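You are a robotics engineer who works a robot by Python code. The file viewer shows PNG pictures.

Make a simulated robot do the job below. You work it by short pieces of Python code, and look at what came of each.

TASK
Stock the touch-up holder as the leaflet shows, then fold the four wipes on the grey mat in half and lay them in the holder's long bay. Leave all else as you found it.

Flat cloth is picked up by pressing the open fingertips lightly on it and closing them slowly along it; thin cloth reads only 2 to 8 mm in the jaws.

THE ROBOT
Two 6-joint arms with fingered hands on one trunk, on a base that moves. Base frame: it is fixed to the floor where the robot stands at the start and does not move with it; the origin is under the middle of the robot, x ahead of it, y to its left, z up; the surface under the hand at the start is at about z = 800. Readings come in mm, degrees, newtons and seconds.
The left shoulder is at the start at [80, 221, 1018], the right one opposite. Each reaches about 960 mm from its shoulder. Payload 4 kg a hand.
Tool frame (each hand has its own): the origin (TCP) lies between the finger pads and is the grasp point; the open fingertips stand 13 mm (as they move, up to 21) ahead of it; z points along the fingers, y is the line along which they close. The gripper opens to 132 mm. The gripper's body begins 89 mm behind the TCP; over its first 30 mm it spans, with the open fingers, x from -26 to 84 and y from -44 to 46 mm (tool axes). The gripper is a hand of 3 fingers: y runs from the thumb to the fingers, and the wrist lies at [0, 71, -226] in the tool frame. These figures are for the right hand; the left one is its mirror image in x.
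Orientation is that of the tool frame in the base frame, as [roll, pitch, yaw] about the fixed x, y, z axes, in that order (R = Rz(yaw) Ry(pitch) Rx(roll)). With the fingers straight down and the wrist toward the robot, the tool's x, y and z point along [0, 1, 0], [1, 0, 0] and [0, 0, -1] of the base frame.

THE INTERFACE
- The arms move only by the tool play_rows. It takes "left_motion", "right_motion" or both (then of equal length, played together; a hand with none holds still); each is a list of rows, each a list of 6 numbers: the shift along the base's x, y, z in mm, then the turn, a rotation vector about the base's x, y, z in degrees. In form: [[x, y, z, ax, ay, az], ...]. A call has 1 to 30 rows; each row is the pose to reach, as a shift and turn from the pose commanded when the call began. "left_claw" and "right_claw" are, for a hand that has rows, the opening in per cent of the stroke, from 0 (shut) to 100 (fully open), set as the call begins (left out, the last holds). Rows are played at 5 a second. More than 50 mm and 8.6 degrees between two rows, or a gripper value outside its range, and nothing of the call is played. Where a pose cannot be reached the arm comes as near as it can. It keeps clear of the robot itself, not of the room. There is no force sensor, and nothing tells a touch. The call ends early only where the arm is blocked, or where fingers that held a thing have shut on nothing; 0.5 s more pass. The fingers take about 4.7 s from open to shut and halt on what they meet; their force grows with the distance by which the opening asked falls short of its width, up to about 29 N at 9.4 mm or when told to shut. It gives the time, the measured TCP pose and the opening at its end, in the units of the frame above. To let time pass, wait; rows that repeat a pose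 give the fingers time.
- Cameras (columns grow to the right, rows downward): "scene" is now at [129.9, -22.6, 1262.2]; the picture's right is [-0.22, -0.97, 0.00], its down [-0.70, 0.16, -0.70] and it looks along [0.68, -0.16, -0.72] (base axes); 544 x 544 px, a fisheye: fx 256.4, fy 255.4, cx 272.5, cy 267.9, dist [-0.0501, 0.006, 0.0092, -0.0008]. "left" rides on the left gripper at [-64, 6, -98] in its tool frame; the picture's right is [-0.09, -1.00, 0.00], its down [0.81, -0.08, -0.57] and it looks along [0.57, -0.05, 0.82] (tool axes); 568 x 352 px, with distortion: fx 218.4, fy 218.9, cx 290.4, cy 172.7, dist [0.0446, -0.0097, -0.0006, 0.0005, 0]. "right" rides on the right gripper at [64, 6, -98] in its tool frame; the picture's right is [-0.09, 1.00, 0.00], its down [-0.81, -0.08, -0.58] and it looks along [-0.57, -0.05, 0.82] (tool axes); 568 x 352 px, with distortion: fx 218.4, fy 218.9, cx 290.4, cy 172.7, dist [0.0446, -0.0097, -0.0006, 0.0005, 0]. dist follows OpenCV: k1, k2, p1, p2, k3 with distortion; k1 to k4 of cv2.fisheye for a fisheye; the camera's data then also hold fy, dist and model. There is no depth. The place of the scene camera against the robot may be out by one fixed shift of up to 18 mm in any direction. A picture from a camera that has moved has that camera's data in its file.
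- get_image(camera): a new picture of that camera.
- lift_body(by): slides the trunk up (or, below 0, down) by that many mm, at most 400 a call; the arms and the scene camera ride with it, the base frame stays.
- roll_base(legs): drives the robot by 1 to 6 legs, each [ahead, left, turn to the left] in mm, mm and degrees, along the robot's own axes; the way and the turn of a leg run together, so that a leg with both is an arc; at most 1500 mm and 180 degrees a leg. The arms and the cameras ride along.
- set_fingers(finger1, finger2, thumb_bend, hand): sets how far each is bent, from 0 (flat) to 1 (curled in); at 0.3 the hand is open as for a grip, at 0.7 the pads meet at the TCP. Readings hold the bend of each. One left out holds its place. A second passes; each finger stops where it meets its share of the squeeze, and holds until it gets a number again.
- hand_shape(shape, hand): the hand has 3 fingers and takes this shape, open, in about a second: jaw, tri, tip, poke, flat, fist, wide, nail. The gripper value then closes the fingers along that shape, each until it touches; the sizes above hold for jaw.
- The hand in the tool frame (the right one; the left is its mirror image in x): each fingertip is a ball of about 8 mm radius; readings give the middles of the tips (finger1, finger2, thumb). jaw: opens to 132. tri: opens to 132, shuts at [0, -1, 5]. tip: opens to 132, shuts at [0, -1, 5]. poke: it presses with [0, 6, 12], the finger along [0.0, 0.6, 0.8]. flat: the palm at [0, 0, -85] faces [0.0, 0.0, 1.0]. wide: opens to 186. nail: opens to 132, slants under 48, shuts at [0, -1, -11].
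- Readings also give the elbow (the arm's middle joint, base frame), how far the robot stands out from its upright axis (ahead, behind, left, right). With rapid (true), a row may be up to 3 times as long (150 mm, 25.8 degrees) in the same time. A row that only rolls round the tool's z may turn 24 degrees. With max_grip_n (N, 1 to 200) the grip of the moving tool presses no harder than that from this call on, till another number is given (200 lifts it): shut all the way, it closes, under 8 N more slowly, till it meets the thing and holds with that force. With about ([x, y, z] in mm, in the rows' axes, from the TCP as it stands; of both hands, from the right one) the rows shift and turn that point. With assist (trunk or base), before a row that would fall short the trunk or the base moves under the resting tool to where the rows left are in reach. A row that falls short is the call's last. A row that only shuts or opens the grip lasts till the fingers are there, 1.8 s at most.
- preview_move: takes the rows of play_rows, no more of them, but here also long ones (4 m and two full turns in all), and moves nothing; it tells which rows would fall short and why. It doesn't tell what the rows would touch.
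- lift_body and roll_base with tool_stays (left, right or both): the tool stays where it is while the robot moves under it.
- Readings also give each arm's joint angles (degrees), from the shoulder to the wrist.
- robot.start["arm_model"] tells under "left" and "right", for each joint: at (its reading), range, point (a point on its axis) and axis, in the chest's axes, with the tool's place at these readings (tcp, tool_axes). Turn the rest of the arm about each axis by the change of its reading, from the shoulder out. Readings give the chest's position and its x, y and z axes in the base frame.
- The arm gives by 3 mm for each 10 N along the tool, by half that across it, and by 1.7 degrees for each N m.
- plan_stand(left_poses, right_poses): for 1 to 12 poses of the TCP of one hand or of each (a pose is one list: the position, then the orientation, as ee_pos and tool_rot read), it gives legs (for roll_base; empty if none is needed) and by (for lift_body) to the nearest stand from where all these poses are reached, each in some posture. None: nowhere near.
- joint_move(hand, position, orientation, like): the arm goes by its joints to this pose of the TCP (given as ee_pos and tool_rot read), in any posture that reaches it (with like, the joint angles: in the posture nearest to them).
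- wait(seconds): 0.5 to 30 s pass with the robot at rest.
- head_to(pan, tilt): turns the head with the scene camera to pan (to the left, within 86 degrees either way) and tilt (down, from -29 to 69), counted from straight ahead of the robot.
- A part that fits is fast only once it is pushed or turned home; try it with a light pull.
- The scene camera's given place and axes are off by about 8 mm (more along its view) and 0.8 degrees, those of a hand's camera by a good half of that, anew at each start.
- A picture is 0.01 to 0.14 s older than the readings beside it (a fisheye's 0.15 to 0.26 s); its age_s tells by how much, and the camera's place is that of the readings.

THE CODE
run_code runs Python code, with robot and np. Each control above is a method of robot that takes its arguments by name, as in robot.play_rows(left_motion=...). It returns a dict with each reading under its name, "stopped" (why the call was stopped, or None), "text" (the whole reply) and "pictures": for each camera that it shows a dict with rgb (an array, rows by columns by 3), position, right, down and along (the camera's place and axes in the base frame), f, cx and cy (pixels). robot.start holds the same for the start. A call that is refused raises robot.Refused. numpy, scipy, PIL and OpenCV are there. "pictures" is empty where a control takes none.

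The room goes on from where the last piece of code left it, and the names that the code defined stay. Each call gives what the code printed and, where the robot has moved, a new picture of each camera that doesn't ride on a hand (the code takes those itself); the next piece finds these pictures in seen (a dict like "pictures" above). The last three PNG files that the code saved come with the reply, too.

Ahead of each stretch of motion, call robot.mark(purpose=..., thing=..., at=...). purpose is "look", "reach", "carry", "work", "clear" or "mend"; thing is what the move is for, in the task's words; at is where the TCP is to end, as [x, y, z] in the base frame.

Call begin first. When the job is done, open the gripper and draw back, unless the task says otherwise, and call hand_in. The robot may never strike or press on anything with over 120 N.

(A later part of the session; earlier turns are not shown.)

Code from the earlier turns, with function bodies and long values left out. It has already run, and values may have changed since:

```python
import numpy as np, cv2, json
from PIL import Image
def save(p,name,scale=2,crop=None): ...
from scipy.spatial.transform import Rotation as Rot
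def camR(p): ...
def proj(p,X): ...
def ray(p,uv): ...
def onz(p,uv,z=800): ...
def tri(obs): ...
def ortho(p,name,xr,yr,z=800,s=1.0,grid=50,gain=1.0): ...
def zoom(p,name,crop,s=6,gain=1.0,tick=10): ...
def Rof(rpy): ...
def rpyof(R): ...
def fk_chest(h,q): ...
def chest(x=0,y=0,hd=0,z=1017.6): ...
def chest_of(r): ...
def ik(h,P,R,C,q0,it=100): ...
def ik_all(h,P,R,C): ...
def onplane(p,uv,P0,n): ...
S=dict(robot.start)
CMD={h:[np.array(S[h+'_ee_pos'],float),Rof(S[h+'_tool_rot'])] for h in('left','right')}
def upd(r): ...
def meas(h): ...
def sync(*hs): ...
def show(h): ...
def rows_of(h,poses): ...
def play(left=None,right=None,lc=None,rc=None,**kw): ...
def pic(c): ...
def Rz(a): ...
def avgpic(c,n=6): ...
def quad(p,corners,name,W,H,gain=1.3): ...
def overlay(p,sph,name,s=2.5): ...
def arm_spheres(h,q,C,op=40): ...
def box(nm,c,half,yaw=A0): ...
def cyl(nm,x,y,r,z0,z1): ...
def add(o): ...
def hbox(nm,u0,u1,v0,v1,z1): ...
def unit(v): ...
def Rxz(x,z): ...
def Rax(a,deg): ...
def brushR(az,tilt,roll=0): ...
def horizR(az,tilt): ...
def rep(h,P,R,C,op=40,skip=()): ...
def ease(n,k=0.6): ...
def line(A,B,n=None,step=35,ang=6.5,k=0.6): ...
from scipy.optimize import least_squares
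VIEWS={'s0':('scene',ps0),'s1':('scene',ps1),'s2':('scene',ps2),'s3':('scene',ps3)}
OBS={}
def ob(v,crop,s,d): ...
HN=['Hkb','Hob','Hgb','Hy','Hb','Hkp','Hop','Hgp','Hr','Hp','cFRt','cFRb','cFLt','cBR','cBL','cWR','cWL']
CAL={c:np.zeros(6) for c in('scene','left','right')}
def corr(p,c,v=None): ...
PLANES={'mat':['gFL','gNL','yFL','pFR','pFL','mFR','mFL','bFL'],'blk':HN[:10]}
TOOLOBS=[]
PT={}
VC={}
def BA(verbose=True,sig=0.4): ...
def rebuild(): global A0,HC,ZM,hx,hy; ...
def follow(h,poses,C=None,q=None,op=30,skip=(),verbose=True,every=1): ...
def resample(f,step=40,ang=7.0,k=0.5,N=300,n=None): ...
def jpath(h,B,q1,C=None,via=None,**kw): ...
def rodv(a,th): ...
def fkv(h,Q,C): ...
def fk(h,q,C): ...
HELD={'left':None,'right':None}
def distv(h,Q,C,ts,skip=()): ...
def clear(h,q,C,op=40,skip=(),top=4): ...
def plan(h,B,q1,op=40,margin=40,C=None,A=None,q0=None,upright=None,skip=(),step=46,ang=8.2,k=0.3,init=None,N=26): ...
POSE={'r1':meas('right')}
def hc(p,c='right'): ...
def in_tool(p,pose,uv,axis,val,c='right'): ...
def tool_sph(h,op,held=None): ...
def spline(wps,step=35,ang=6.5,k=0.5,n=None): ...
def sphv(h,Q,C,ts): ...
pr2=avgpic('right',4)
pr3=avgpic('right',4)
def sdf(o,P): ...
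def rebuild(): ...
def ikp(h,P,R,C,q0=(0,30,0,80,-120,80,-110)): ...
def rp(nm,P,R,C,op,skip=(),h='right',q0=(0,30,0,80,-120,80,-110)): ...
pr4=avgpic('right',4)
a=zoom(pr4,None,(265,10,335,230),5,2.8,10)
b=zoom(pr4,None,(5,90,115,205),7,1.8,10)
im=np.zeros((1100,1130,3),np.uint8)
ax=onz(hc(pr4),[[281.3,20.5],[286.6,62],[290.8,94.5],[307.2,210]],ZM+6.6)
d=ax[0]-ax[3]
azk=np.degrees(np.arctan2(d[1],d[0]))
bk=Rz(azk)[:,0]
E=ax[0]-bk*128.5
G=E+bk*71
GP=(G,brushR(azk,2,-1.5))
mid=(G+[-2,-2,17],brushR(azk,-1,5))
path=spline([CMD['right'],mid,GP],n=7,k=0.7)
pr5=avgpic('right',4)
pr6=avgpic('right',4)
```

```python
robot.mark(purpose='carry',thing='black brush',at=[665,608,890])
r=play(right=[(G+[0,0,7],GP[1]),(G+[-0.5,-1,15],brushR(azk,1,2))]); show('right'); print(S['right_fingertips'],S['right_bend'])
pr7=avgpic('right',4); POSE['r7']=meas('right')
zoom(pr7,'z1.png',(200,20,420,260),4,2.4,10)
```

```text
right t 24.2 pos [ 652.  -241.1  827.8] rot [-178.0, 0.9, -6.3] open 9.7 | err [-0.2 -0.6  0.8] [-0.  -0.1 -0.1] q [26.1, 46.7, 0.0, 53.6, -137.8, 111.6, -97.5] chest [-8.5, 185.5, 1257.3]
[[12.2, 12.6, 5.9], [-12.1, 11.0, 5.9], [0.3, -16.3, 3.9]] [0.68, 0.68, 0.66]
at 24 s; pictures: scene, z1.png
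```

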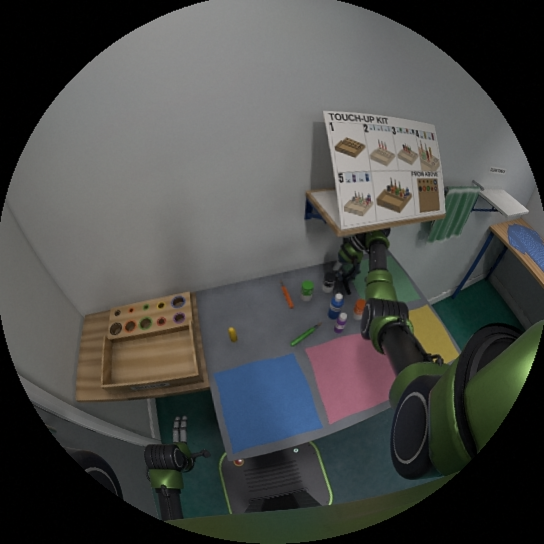

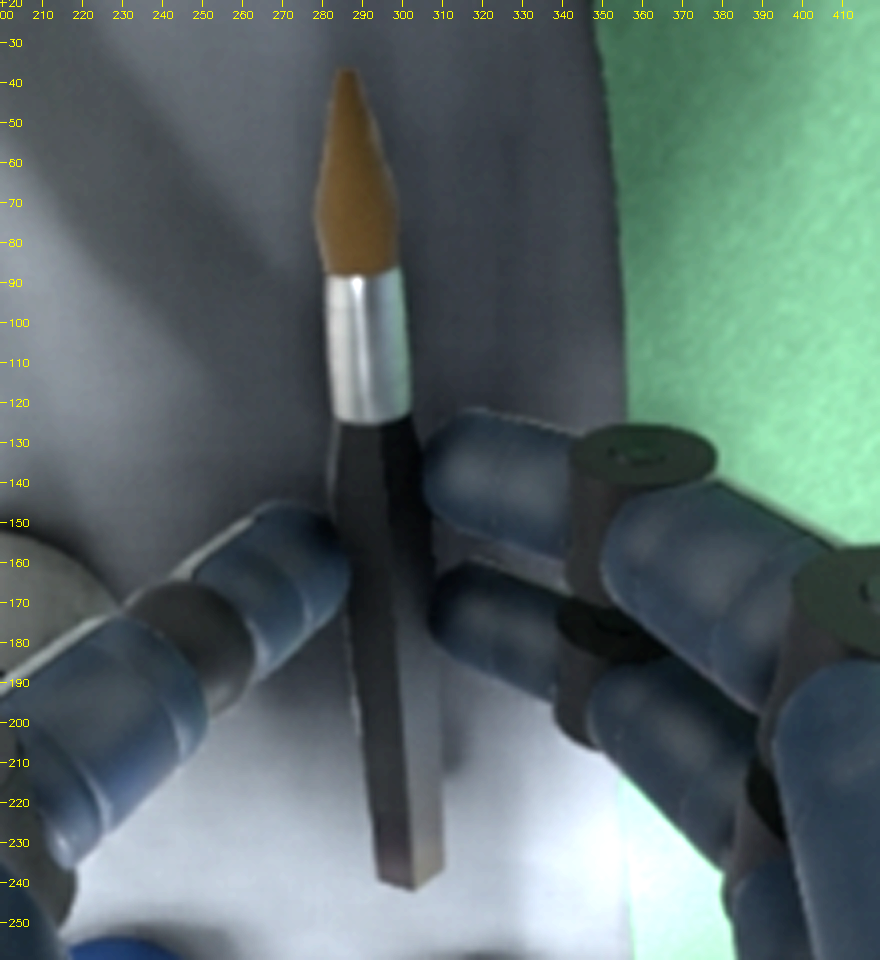

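```python
p,R=POSE['r6']; Eb=np.r_[E[:2],808.3]; Tb=Eb+bk*128.5
HELD['right']=((Eb-p)@R,(Tb-p)@R,7); print(HELD['right'])
CAR=(np.array([600,280,970.]),horizR(10,13))
path=spline([CMD['right'],(np.array([638,-244,848.]),brushR(azk,-12,15)),(np.array([620,-244,882.]),brushR(azk,-30,13)),(np.array([608,-222,935.]),brushR(azk,-50,5)),(np.array([608,-150,968.]),horizR(-7,27)),(np.array([602,-20,978.]),horizR(-2,19)),CAR],step=44,ang=7,k=0.5)
q,w_=follow('right',path,op=10,verbose=False); print(len(path),q,w_)
if w_[0]>=5:
    r=play(right=path); show('right'); print(S['right_fingertips'])
    pr8=avgpic('right',4); POSE['r8']=meas('right')
    zoom(pr8,'z1.png',(0,0,568,352),2.5,1.3,20)
```

```text
(array([-71.2,   0.9,   8.9]), array([57.3,  1.7,  4.6]), 7)
27 [ -32.6    4.8    0.   114.3 -153.    42.9 -105.3] (11, 'mat', 'held')
right t 30.1 pos [599.7 281.  971.3] rot [-179.1, -77.0, 8.9] open 9.7 | err [-0.3  1.   1.3] [ 0.2  0.  -0.2] q [-32.6, 4.8, 0.0, 114.7, -153.3, 42.9, -104.8] chest [-9.4, 187.3, 1257.3]
[[11.9, 11.3, 5.2], [-12.7, 11.3, 5.1], [0.3, -16.3, 3.9]]
at 30 s; pictures: scene, z1.png
```

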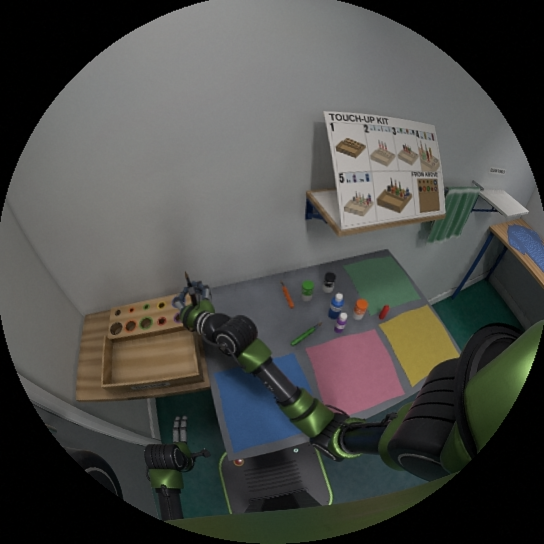

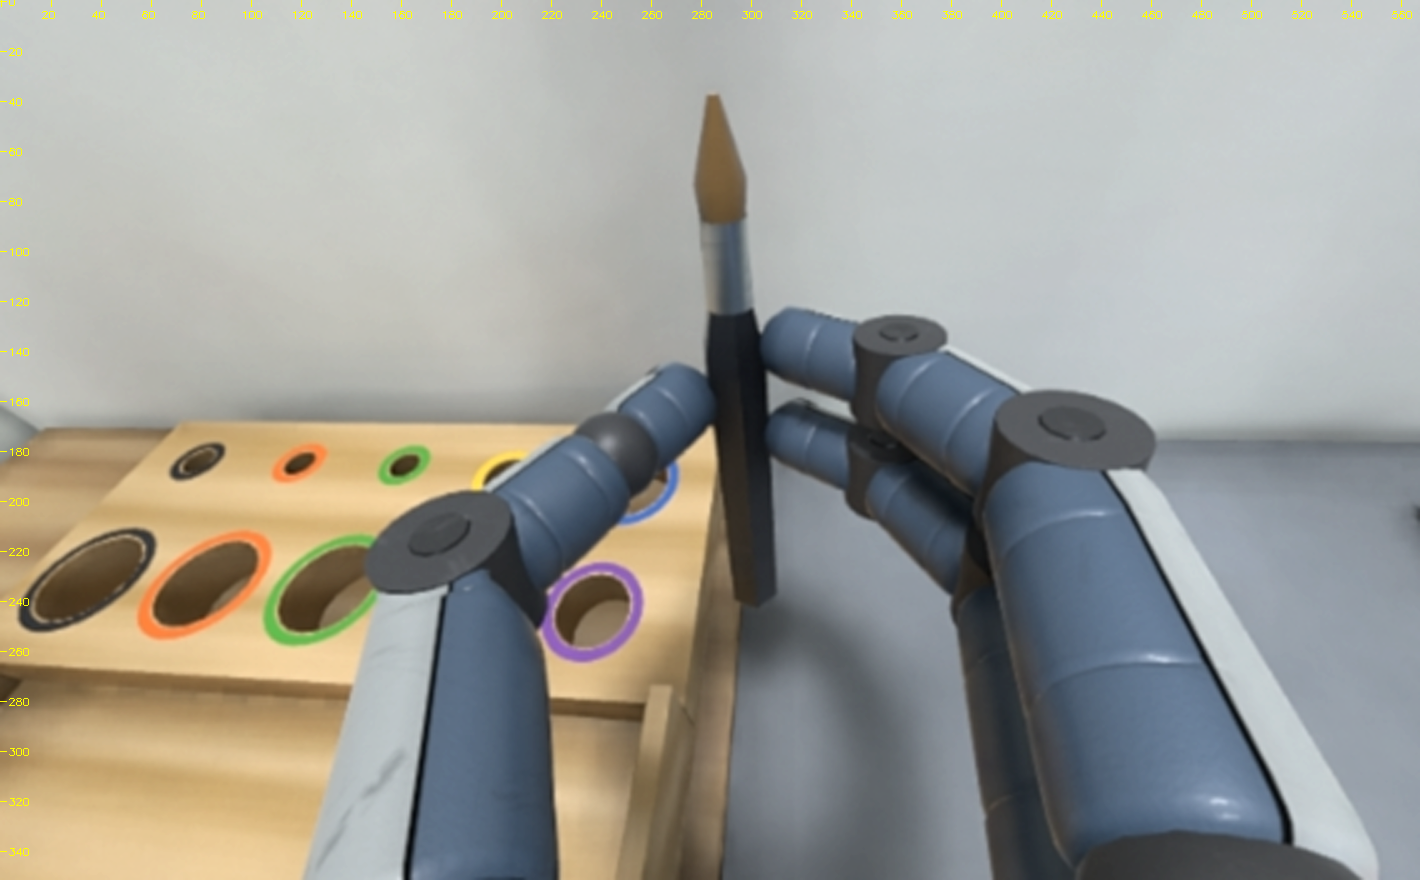

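```python
RING={'Hkb':(8.5,13.5),'Hob':(8.5,13.5),'Hgb':(8.5,13.5),'Hy':(12,17),'Hr':(12,17),'Hb':(21,26),'Hp':(16.5,21.5),'Hkp':(21,26),'Hop':(21,26),'Hgp':(21,26)}
from scipy.ndimage import map_coordinates, gaussian_filter
def ringfit(p,k,c='right',z=None,rad=None,rng=3.0,mask=None,show_=None):
    q=hc(p,c); z=PT[k][2] if z is None else z; c0=PT[k][:2].copy(); rad=rad or RING[k][1]
    im=p['rgb'].astype(float); a=np.linspace(0,2*np.pi,72,endpoint=False); U=np.stack([np.cos(a),np.sin(a)],1)
    for it,rg in enumerate((rng,2.5,2.0)):
        rs=np.arange(rad-rg,rad+rg+.01,.1)
        X=np.concatenate([c0+U[:,None]*rs[None,:,None],np.full((72,len(rs),1),z)],2); uv=proj(q,X)
        ok=~np.isnan(uv).any((1,2))&(uv[...,0].min(1)>0)&(uv[...,0].max(1)<im.shape[1]-1)&(uv[...,1].min(1)>0)&(uv[...,1].max(1)<im.shape[0]-1)
        uv=np.nan_to_num(uv)
        v=np.stack([map_coordinates(im[...,j],[uv[...,1],uv[...,0]],order=3) for j in range(3)],-1)
        g=np.linalg.norm(gaussian_filter(v,(0,4,0),order=(0,1,0),mode='nearest'),axis=2)
        j=g.argmax(1); ok&=(j>0)&(j<len(rs)-1)
        outer=v[:,-1]; med=np.median(outer[ok],0); ok&=np.linalg.norm(outer-med,axis=1)<45
        if mask is not None: ok&=mask(a)
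        P=c0+U*rs[j][:,None]
        s=least_squares(lambda x:np.linalg.norm(P[ok]-x[:2],axis=1)-x[2],np.r_[c0,rad],loss='cauchy',f_scale=.3)
        c0=s.x[:2];rad=s.x[2]
    e=np.abs(s.fun); return np.r_[c0,z],rad,int((e<.5).sum())
def addrings(v,p,ks,c='right',**kw):
    VIEWS[v]=(c,p)
    for k in ks:
        X,rad,n=ringfit(p,k,c,**kw); print(k,X,'d',X-PT[k],'r %.1f'%rad,n)
        if n>=22: OBS[(v,k)]=tuple(proj(hc(p,c),X))
ortho(hc(pr8),'o.png',(550,730),(300,660),834.3,4,grid=20)
addrings('r8',pr8,['Hkb','Hob','Hgb','Hkp','Hop','Hgp','Hp'],rng=4)
def insR(az,btilt):
    a,b,_=HELD['right']; u=unit(b-a)
    R=horizR(az,0); w_=R@u; Rf=Rot.align_vectors([[0,0,1]],[w_])[0].as_matrix()@R
    return Rax(Rz(az)@[0,1,0],btilt)@Rf
def insPose(k,az,btilt,depth,off=(0,0)):
    a,b,_=HELD['right']; R=insR(az,btilt); u=R@unit(b-a)
    end=PT[k]+[off[0],off[1],0]-u*depth
    return end-R@a,R
for by,cz in((336,1257),(336,1280),(300,1257),(270,1257)):
    C=chest(-10,by,0,cz); print(by,cz)
    for k,az in(('Hkb',12),('Hkb',18),('Hob',12),('Hgb',10)): rp(k+' %d'%az,*insPose(k,az,6,20),C,10,('hblock',),q0=(-30,30,0,70,-120,25,-140))
```

```text
Hkb [670.1 613.7 834.2] d [-0.1  2.3  0. ] r 11.9 14
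Hob [675.1 552.4 834.2] d [2.  2.4 0. ] r 10.7 42
Hgb [676.3 492.2 834.2] d [-0.2  4.3  0. ] r 13.7 71
Hkp [598.8 614.8 834.2] d [-1.4  6.5  0. ] r 27.1 72
Hop [600.5 548.  834.2] d [-2.4  1.6  0. ] r 24.0 28
Hgp [604.8 487.8 834.2] d [-1.6  3.3  0. ] r 21.2 57
Hp [606.  359.7 834.2] d [-1.5  1.6  0. ] r 22.0 51
336 1257
   Hkb 12 [ -44.   27.   65. -136.   12. -129.] e0 [(13, 'side', 'held'), (17, 'hfront', 'fore'), (21, 'hleft', 'palm')]
   Hkb 18 [ -42.   26.   66. -118.   19. -147.] e0 [(13, 'side', 'held'), (14, 'hfront', 'fore'), (28, 'hleft', 'palm')]
   Hob 12 [ -39.   20.   76. -132.   18. -133.] e0 [(10, 'hfront', 'fore'), (13, 'side', 'held'), (27, 'hright', 'fore')]
   Hgb 10 [ -34.   15.   83. -131.   22. -134.] e0 [(6, 'hfront', 'fore'), (9, 'hright', 'fore'), (13, 'side', 'held')]
336 1280
   Hkb 12 [ -44.   28.   60. -119.    9. -147.] e0 [(13, 'side', 'held'), (21, 'hleft', 'palm'), (24, 'hfront', 'fore')]
   Hkb 18 [ -42.   27.   62. -107.   17. -159.] e0 [(13, 'side', 'held'), (24, 'hfront', 'fore'), (28, 'hleft', 'palm')]
   Hob 12 [ -39.   21.   71. -122.   16. -143.] e0 [(13, 'side', 'held'), (17, 'hfront', 'fore'), (31, 'wall', 'held')]
   Hgb 10 [ -34.   15.   80. -123.   20. -142.] e0 [(13, 'hfront', 'fore'), (13, 'side', 'held'), (15, 'hright', 'fore')]
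300 1257
   Hkb 12 [ -47.   32.   56. -133.    8. -132.] e0 [(13, 'side', 'held'), (21, 'hleft', 'palm'), (23, 'hfront', 'fore')]
   Hkb 18 [ -44.   31.   58. -114.   15. -152.] e0 [(13, 'side', 'held'), (21, 'hfront', 'fore'), (28, 'hleft', 'palm')]
   Hob 12 [ -42.   24.   69. -134.   15. -131.] e0 [(13, 'side', 'held'), (14, 'hfront', 'fore'), (26, 'hright', 'fore')]
   Hgb 10 [ -37.   18.   79. -135.   19. -130.] e0 [(8, 'hfront', 'fore'), (10, 'hright', 'fore'), (13, 'side', 'held')]
270 1257
   Hkb 12 [ -49.   38.   48. -112.    4. -153.] e0 [(13, 'side', 'held'), (21, 'hleft', 'palm'), (30, 'hfront', 'fore')]
   Hkb 18 [ -46.   36.   50. -103.   12. -163.] e0 [(13, 'side', 'held'), (28, 'hleft', 'palm'), (29, 'hfront', 'fore')]
   Hob 12 [ -44.   28.   63. -135.   11. -131.] e0 [(13, 'side', 'held'), (18, 'hfront', 'fore'), (27, 'hright', 'fore')]
   Hgb 10 [ -40.   22.   74. -138.   16. -127.] e0 [(11, 'hfront', 'fore'), (11, 'hright', 'fore'), (13, 'side', 'held')]
at 30 s; pictures: o.png
```

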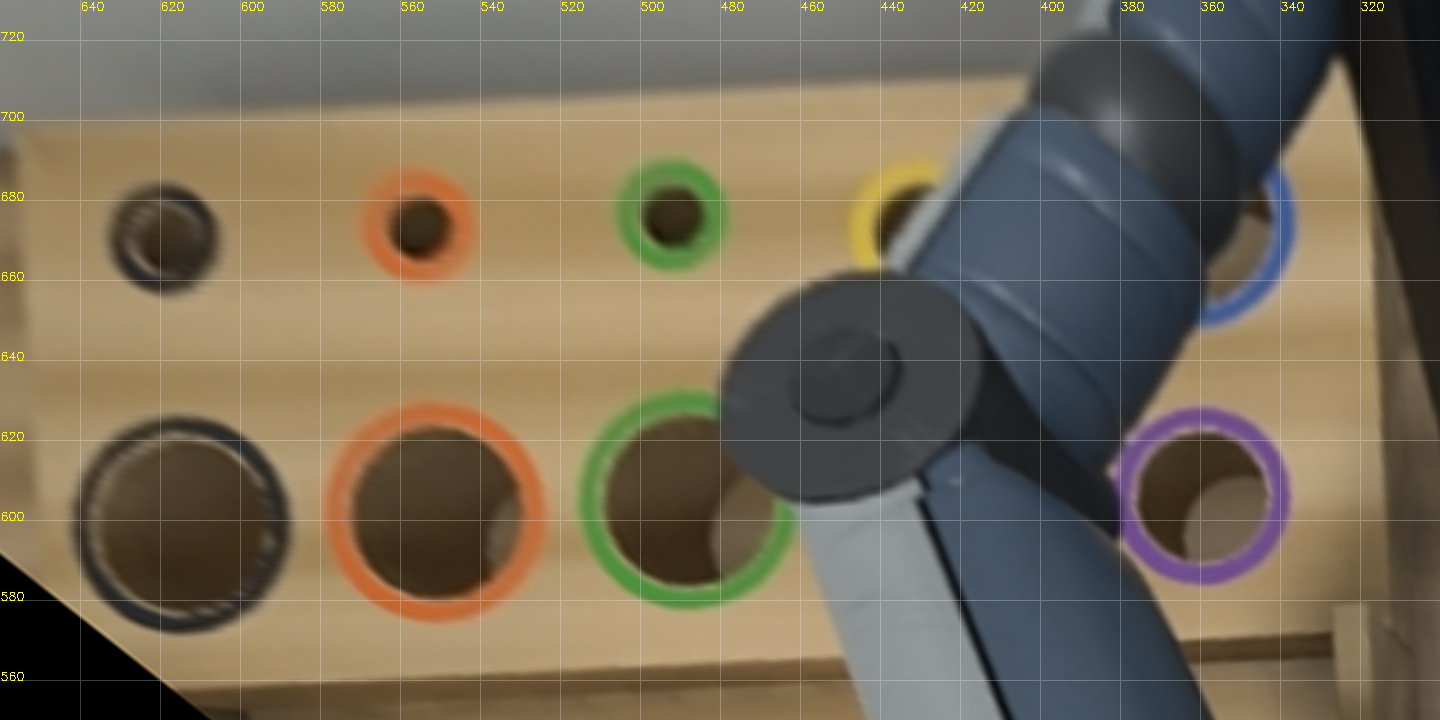

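```python
for k,(X,Y) in dict(Hkb=(165,238),Hob=(419,227),Hgb=(672,214),Hkp=(181,525),Hop=(436,512),Hgp=(689,500),Hp=(1202,496)).items():
    OBS[('r8',k)]=tuple(proj(hc(pr8),[730-Y/4,660-X/4,834.3]))
import inspect
ZTOUCH=801.3
def BA(verbose=True,sig=0.4):
    vs=list(VIEWS); ks=sorted({k for v,k in OBS if sum((u,k) in OBS for u in vs)>=2})
    cams=list(CAL); pls=list(PLANES)
    X0=[PT[k] if k in PT else tri([(corr(VIEWS[v][1],CAL[VIEWS[v][0]]),OBS[(v,k)]) for v in vs if (v,k) in OBS])[0] for k in ks]
    x0=np.r_[np.concatenate([CAL[c] for c in cams]),np.concatenate([VC.get(v,np.zeros(6)) for v in vs]),[801.3,835],np.ravel(X0)]
    per={v:([i for i,k in enumerate(ks) if (v,k) in OBS],np.array([OBS[(v,k)] for k in ks if (v,k) in OBS])) for v in vs}
    def un(x):
        a=18;b=a+6*len(vs);c=b+len(pls)
        return x[:a].reshape(3,6),x[a:b].reshape(-1,6),x[b:c],x[c:].reshape(-1,3)
    def f(x,det=False):
        c,vv,pl,X=un(x); r=[]; D={}
        for i,v in enumerate(vs):
            cam,p=VIEWS[v]; idx,uv=per[v]
            if len(idx):
                e=np.nan_to_num(proj(corr(p,c[cams.index(cam)],vv[i]),X[idx])-uv,nan=50); r.append(e.ravel()/(sig if cam=='scene' else 1.2*sig)); D[v]=dict(zip([ks[j] for j in idx],e))
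            r.append(vv[i]/([.8,.8,.5,.1,.1,.12] if cam=='scene' else [.7,.7,.7,.12,.12,.12]))
        for cam,p,P,uv,s in TOOLOBS:
            e=proj(corr(p,c[cams.index(cam)]),P)-uv; r.append(np.ravel(e)/s); D.setdefault('tool',[]).append(e)
        r.append(c[0]/[9,9,12,.6,.6,.6]); r.append(c[1]/[3.5,3.5,4,.4,.4,.4]); r.append(c[2]/[3.5,3.5,4,.4,.4,.4]); r.append([(pl[0]-ZTOUCH)/.6])
        for j,n in enumerate(pls): r.append(np.array([X[ks.index(k),2]-pl[j] for k in PLANES[n] if k in ks])/(1.0 if n=='mat' else .15))
        return D if det else np.concatenate(r)
    s=least_squares(f,x0,loss='soft_l1',f_scale=1.5,max_nfev=15)
    c,vv,pl,X=un(s.x)
    for i,n in enumerate(cams): CAL[n]=c[i].copy()
    for i,v in enumerate(vs): VC[v]=vv[i].copy()
    for k,x in zip(ks,X): PT[k]=x.copy()
    sd=np.sqrt(np.diag(np.linalg.inv(s.jac.T@s.jac)))
    for i,n in enumerate(cams): print(n,np.round(c[i],2).tolist(),'sd',np.round(sd[6*i:6*i+6],2).tolist())
    print(pl,un(sd)[2])
    if verbose:
        D=f(s.x,True)
        for v in D:
            if v=='tool': print('tool',np.round(D[v],1).tolist()); continue
            e=np.array(list(D[v].values())); print(v,'rms %.2f'%np.sqrt((e**2).mean()),np.round(VC[v],2).tolist(),{k:np.round(x,1).tolist() for k,x in D[v].items() if np.abs(x).max()>1.3})
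r=upd(robot.roll_base(legs=[[0,150,0]])); 
r=upd(robot.lift_body(by=23)); sync(); show('right'); show('left'); print(S['robot x, y, heading'])
pr9=avgpic('right',4); POSE['r9']=meas('right'); ps6=avgpic('scene',4)
BA(); 
for k in HN[:10]: print(k,PT[k],end='; ')
ortho(hc(pr9),'o.png',(550,730),(300,660),PT['Hp'][2],4,grid=20)
zoom(pr9,'z1.png',(0,0,568,352),2.5,1.1,20)
```

```text
right t 32.8 pos [600.3 429.9 992.9] rot [-179.1, -76.9, 8.9] open 9.7 | err [0. 0. 0.] [0. 0. 0.] q [-32.6, 4.8, 0.0, 114.5, -153.1, 43.0, -105.0] chest [-9.2, 338.2, 1280.2]
left t 32.8 pos [229.2 557.2 714.2] rot [142.7, 0.2, 89.8] open 131.8 | err [0. 0. 0.] [0. 0. 0.] q [0.0, -49.4, 0.0, 133.9, 0.1, -87.1, 0.1] chest [-9.2, 338.2, 1280.2]
[-10.2, 335.2, -0.4]
scene [12.29, -1.28, -7.8, 0.08, -0.23, 0.73] sd [2.18, 2.27, 1.6, 0.19, 0.15, 0.13]
left [0.0, -0.0, -0.0, 0.0, 0.0, -0.0] sd [3.5, 3.5, 4.0, 0.4, 0.4, 0.4]
right [-5.49, 1.27, -1.96, -0.29, 0.14, 0.19] sd [0.62, 0.7, 0.77, 0.2, 0.12, 0.16]
[801.4 836.7] [0.5 2. ]
s0 rms 0.16 [0.31, 0.31, -0.17, -0.0, -0.0, 0.05] {}
s1 rms 0.22 [0.06, 0.2, -0.02, 0.03, 0.01, -0.01] {}
s2 rms 0.17 [-0.28, -1.03, -0.05, 0.03, -0.01, -0.06] {}
s3 rms 0.17 [-0.11, 0.22, 0.25, -0.04, -0.0, 0.02] {}
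r1 rms 0.20 [0.31, 0.1, 0.09, -0.01, -0.04, -0.01] {}
r0 rms 0.14 [-0.03, -0.19, 0.17, -0.07, -0.01, -0.03] {}
r2 rms 0.14 [-0.17, 0.17, -0.58, 0.04, -0.11, 0.01] {}
r4 rms 0.18 [-0.04, -0.02, 0.34, 0.01, 0.07, -0.05] {}
r8 rms 0.07 [-0.04, -0.01, -0.26, -0.06, 0.03, -0.01] {}
tool [[-1.2, -1.9], [-1.3, -0.0], [-1.0, -1.2], [2.3, 0.1], [1.2, 0.8], [0.5, 1.3]]
Hkb [667.  611.8 836.7]; Hob [670.  550.  836.7]; Hgb [673.4 487.9 836.7]; Hy [669.9 426.7 836.7]; Hb [672.6 361.6 836.7]; Hkp [596.8 608.2 836.7]; Hop [600.  545.9 836.7]; Hgp [603.2 484.  836.7]; Hr [601.5 423.4 836.7]; Hp [604.5 357.8 836.7];
at 33 s; pictures: scene, o.png, z1.png
```

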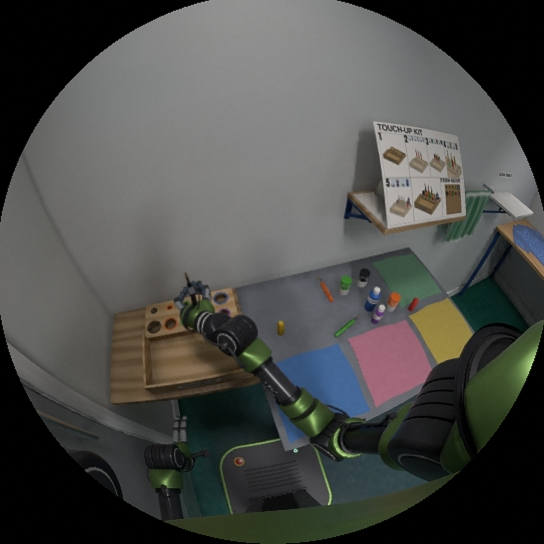

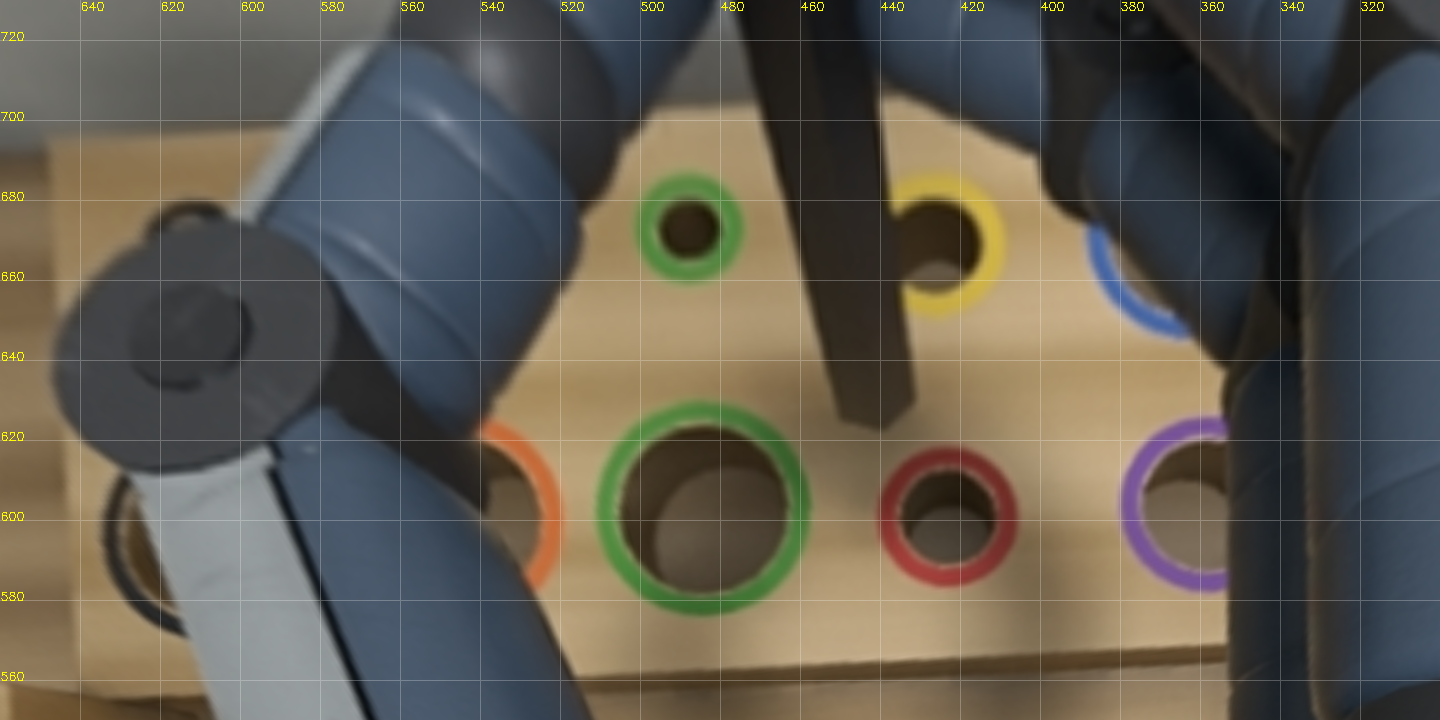

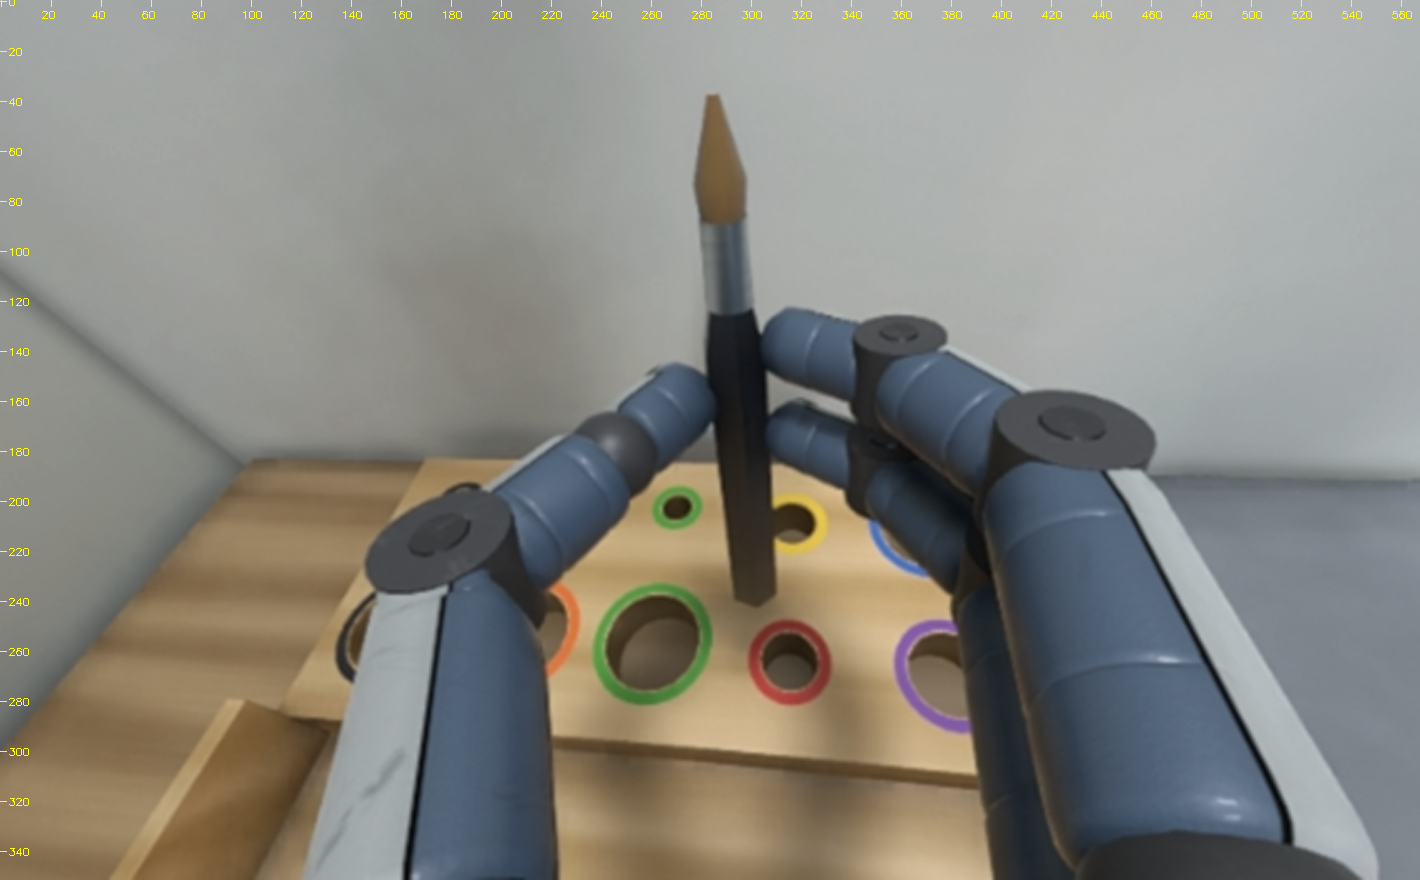

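```python
addrings('r9',pr9,['Hgb','Hy','Hgp','Hr','Hp'],rng=2.5)
BA(False)
for k in HN[:10]: print(k,PT[k],end='; ')
a=zoom(pr6,None,(280,195,325,250),14,2.4,5); b=zoom(pr9,None,(280,195,325,250),14,2.2,5)
Image.fromarray(np.concatenate([a,b],1)).save('z1.png')
a=zoom(pr9,None,(270,30,320,200),7,2.0,10); b=zoom(pr8,None,(270,80,320,250),7,2.0,10)
Image.fromarray(np.concatenate([a,b],1)).save('z2.png')
```

```text
Hgb [673.  487.8 836.7] d [-0.5 -0.1  0. ] r 13.4 72
Hy [669.  426.5 836.7] d [-0.9 -0.3  0. ] r 17.6 46
Hgp [602.8 484.3 836.7] d [-0.4  0.3  0. ] r 26.7 64
Hr [600.8 423.2 836.7] d [-0.7 -0.2  0. ] r 17.4 62
Hp [604.  358.1 836.7] d [-0.5  0.3  0. ] r 21.8 37
scene [12.5, -1.27, -7.7, 0.07, -0.24, 0.71] sd [2.14, 2.24, 1.34, 0.19, 0.14, 0.11]
left [0.0, 0.0, -0.0, 0.0, 0.0, -0.0] sd [3.5, 3.5, 4.0, 0.4, 0.4, 0.4]
right [-5.5, 1.23, -1.9, -0.31, 0.15, 0.16] sd [0.6, 0.69, 0.76, 0.19, 0.11, 0.14]
[801.4 836.5] [0.5 1.6]
Hkb [666.7 611.7 836.5]; Hob [669.7 549.9 836.5]; Hgb [673.2 487.8 836.5]; Hy [669.4 426.4 836.5]; Hb [672.4 361.6 836.5]; Hkp [596.5 608.1 836.5]; Hop [599.8 545.9 836.5]; Hgp [603.  484.1 836.5]; Hr [601.1 423.1 836.5]; Hp [604.3 357.9 836.5];
at 33 s; pictures: z1.png, z2.png
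```

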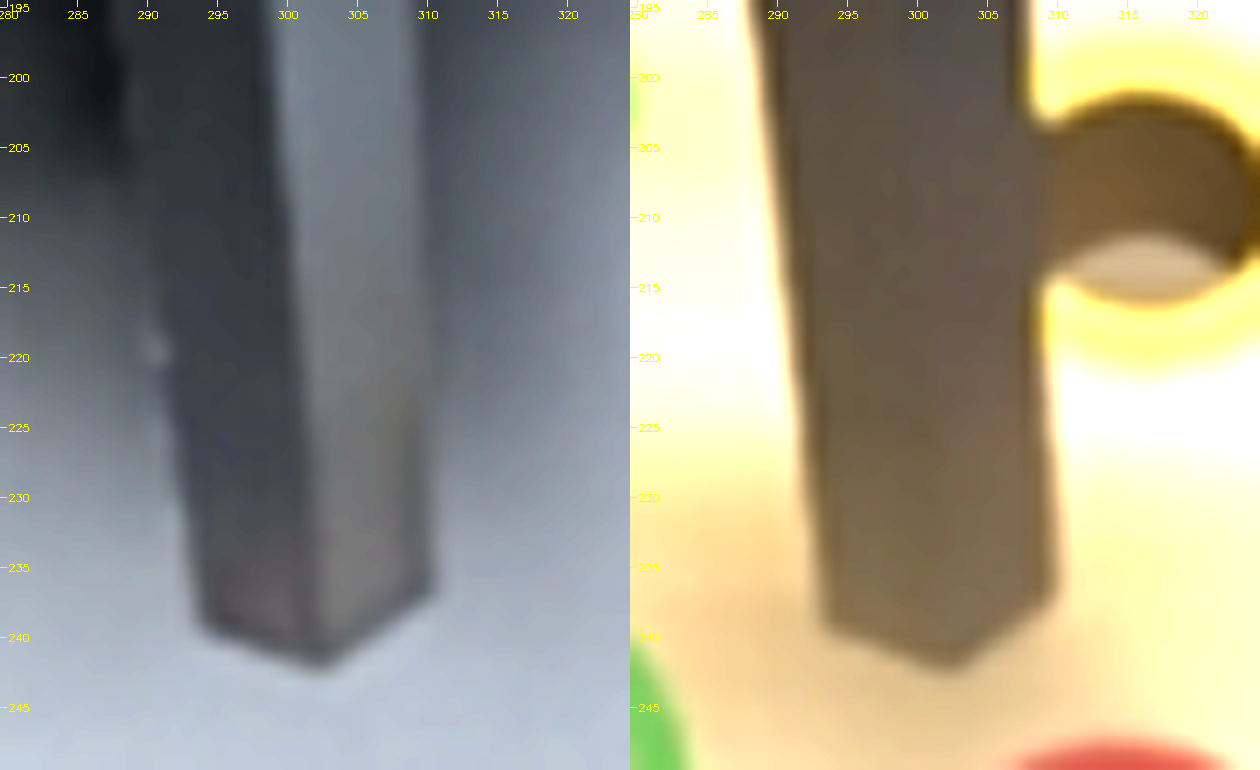

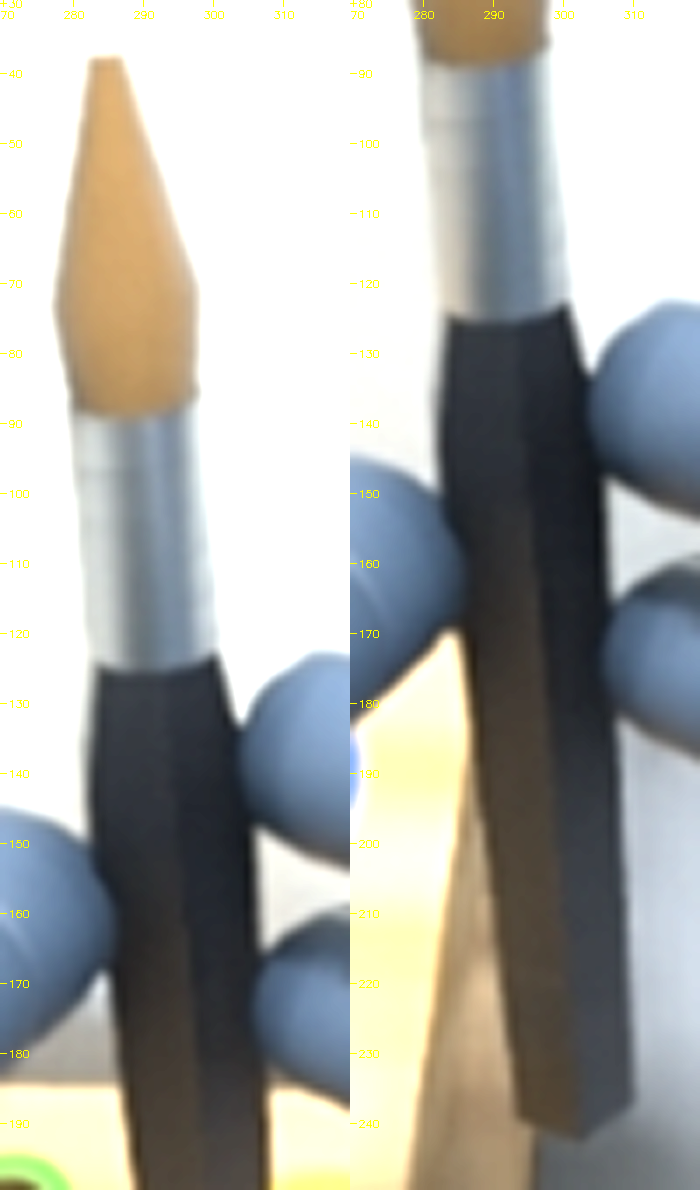

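```python
def inhand(p,pose,endpx,tippx,angs=(-60,0,60)):
    q=hc(p)
    def model(x):
        ex,ey,R_,ph=x; h=R_*max(np.cos(np.radians(ph+60*j)) for j in range(6)); E=np.array([ex,ey,ZTOUCH+h])
        T=onz(q,[tippx],ZTOUCH+h)[0]; b=unit(T-E); l=np.cross([0,0,1],b)
        return E,T,np.array([E+R_*(np.cos(np.radians(ph+a))*np.array([0,0,1])-np.sin(np.radians(ph+a))*l) for a in angs])
    e0=onz(q,[np.mean(endpx,0)],ZTOUCH+11)[0]
    s=least_squares(lambda x:(proj(q,model(x)[2])-endpx).ravel(),[e0[0],e0[1],7,0],diff_step=1e-3,x_scale=[1,1,1,5])
    E,T,_=model(s.x); print('fit',s.x,'res',s.fun,'len',np.linalg.norm(T-E))
    return (E-pose[0])@pose[1],(T-pose[0])@pose[1],7
def onz(p,uv,z=800):
    r=ray(p,uv); t=(z-p['position'][2])/r[:,2]
    return p['position']+r*t[:,None]
HELD['right']=inhand(pr6,POSE['r6'],np.array([[293.3,239.2],[302.3,242.5],[310.6,237.0]]),(284.6,37.5)); print(HELD['right'])
rebuild()
PRE=insPose('Hkb',17,3,-14); print(PRE[0],rpyof(PRE[1]))
path=spline([CMD['right'],(np.array([640,570,955.]),insR(15,6)),PRE],step=40,ang=6,k=0.7)
follow('right',path,op=10)
C=chest_of(S); q=follow('right',path,op=10,verbose=False)[0]
follow('right',[insPose('Hkb',17,3,d) for d in(0,10,20,25)],q=q,op=10,skip=('side',))
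print(clear('right',ik('right',*insPose('Hkb',17,3,22),C,q)[0],C,10,('side',),6))
```

```text
fit [ 584.7 -227.9    7.4    2.9] res [-0.1 -0.   0.2 -0.  -0.1  0.1] len 126.09615285999212
(array([-69. ,  -3.2,   8.3]), array([57. , -1.9,  4.1]), 7)
wall yaw 3.0641039608230427 holder yaw 1.7998902103878525 mat z 801.4454595590759
[665.9 608.8 920. ] [173.  -85.1  24. ]
0 [603. 443. 991.] [ -34.    6.  112. -153.   42. -105.] e0.0 dq2 [(58, 'mat', 'elbow'), (79, 'hblock', 'held'), (101, 'wall', 'held')]
1 [608. 466. 988.] [ -36.    8.  109. -154.   39. -106.] e0.0 dq4 [(61, 'mat', 'elbow'), (75, 'hblock', 'held'), (96, 'wall', 'held')]
2 [614. 497. 983.] [ -38.   11.  104. -154.   36. -107.] e0.0 dq5 [(66, 'mat', 'elbow'), (70, 'hblock', 'held'), (89, 'wall', 'held')]
3 [624. 531. 974.] [ -40.   14.   97. -153.   32. -110.] e0.0 dq7 [(61, 'hblock', 'held'), (73, 'mat', 'elbow'), (79, 'wall', 'held')]
4 [636. 562. 960.] [ -41.   18.   89. -148.   27. -116.] e0.0 dq8 [(47, 'hblock', 'held'), (66, 'hfront', 'fore'), (67, 'wall', 'held')]
5 [649. 585. 943.] [ -42.   21.   80. -138.   22. -127.] e0.0 dq11 [(30, 'hblock', 'held'), (52, 'hfront', 'fore'), (53, 'wall', 'f1')]
6 [660. 600. 929.] [ -42.   24.   72. -125.   19. -141.] e0.0 dq14 [(16, 'hblock', 'held'), (40, 'hfront', 'fore'), (42, 'wall', 'f1')]
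7 [666. 609. 920.] [ -42.   26.   68. -115.   17. -152.] e0.0 dq11 [(7, 'hblock', 'held'), (34, 'hfront', 'fore'), (35, 'wall', 'f1')]
0 [665. 609. 906.] [ -42.   26.   65. -108.   16. -160.] e0.0 dq8 [(-7, 'hblock', 'held'), (26, 'hfront', 'fore'), (36, 'wall', 'f1')]
1 [665. 608. 896.] [ -42.   26.   63. -102.   16. -166.] e0.0 dq6 [(-17, 'hblock', 'held'), (20, 'hfront', 'fore'), (31, 'hleft', 'palm')]
2 [664. 608. 886.] [ -42.   26.   61.  -96.   15. -172.] e1.3 dq6 [(-28, 'hblock', 'held'), (13, 'hfront', 'fore'), (24, 'hleft', 'palm')]
3 [664. 608. 881.] [ -42.   26.   60.  -93.   15. -172.] e9.5 dq3 [(-20, 'hblock', 'held'), (10, 'hfront', 'fore'), (21, 'hleft', 'palm')]
[(-24, 'hblock', 'held'), (12, 'hfront', 'fore'), (23, 'hleft', 'palm'), (37, 'wall', 'f1'), (47, 'hright', 'fore'), (71, 'mat', 'elbow')]
at 33 s; pictures: none, as the robot has not moved
```

```python
q2=hc(pr2); print('length check',np.linalg.norm(onz(q2,[[292,25]],ZTOUCH+7.4)[0,:2]-onz(q2,[[306,225]],ZTOUCH+14.8)[0,:2]))
AZ,BT=14,4
PRE=insPose('Hkb',AZ,BT,-10)
path=spline([CMD['right'],(np.array([640,570,955.]),insR(13,6)),PRE],step=40,ang=6,k=0.8)
q,w_=follow('right',path,op=10,verbose=False); print(q,w_)
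follow('right',[insPose('Hkb',AZ,BT,d) for d in(0,10,20,24)],q=q,op=10,skip=('side','hblock'))
r=play(right=path); show('right')
pr10=avgpic('right',4); POSE['r10']=meas('right')
def hexpts(pose,held=None,R_=7.4):
    a,b,_=held or HELD['right']; u=unit(b-a); e1=unit(np.array([0,0,-1.])-u*(-u[2])); e2=np.cross(u,e1)
    return np.array([a+R_*(np.cos(t)*e1+np.sin(t)*e2) for t in np.radians(np.arange(0,360,60))])@pose[1].T+pose[0]
def drawz(p,name,crop,polys,s=10,gain=1.3,c='right'):
    im=zoom(p,None,crop,s,gain,10); q=hc(p,c)
    for P,col in polys:
        uv=(proj(q,P)-crop[:2]+.5)*s; cv2.polylines(im,[np.int32(np.round(uv))],True,col,1,cv2.LINE_AA)
    Image.fromarray(im).save(name)
def circ(c,r): a=np.linspace(0,2*np.pi,48); return np.array(c)+r*np.stack([np.cos(a),np.sin(a),0*a],1)
hp=hexpts(POSE['r10']); hz=hp.copy(); hz[:,2]=PT['Hkb'][2]
drawz(pr10,'z1.png',(250,190,360,290),[(hp,(0,255,255)),(circ(PT['Hkb'],13.5),(255,0,255)),(circ(PT['Hkb'],8),(255,0,255))])
zoom(pr10,'z2.png',(0,0,568,352),2.5,1.1,20)
```

```text
length check 127.856486947319
[ -43.2   26.2    0.    66.6 -124.4   13.7 -142.4] (3, 'hblock', 'held')
0 [666. 609. 906.] [ -43.   26.   65. -118.   13. -149.] e0.0 dq6 [(30, 'hfront', 'fore'), (35, 'wall', 'f1'), (37, 'hleft', 'palm')]
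1 [666. 609. 896.] [ -43.   26.   63. -111.   12. -156.] e0.0 dq7 [(23, 'hfront', 'fore'), (29, 'hleft', 'palm'), (36, 'wall', 'f1')]
2 [665. 609. 886.] [ -43.   26.   61. -103.   11. -164.] e0.0 dq8 [(16, 'hfront', 'fore'), (21, 'hleft', 'palm'), (37, 'wall', 'f1')]
3 [665. 609. 882.] [ -43.   27.   60. -100.   11. -168.] e0.0 dq4 [(13, 'hfront', 'fore'), (18, 'hleft', 'palm'), (37, 'wall', 'f1')]
right t 35.7 pos [667.8 608.8 917.5] rot [173.2, -84.1, 21.0] open 9.7 | err [ 0.9 -0.3  1.5] [-0.1 -0.1  0.2] q [-43.1, 25.9, 0.0, 67.5, -125.8, 14.1, -141.1] chest [-8.5, 339.0, 1279.9]
at 36 s; pictures: scene, z1.png, z2.png
```

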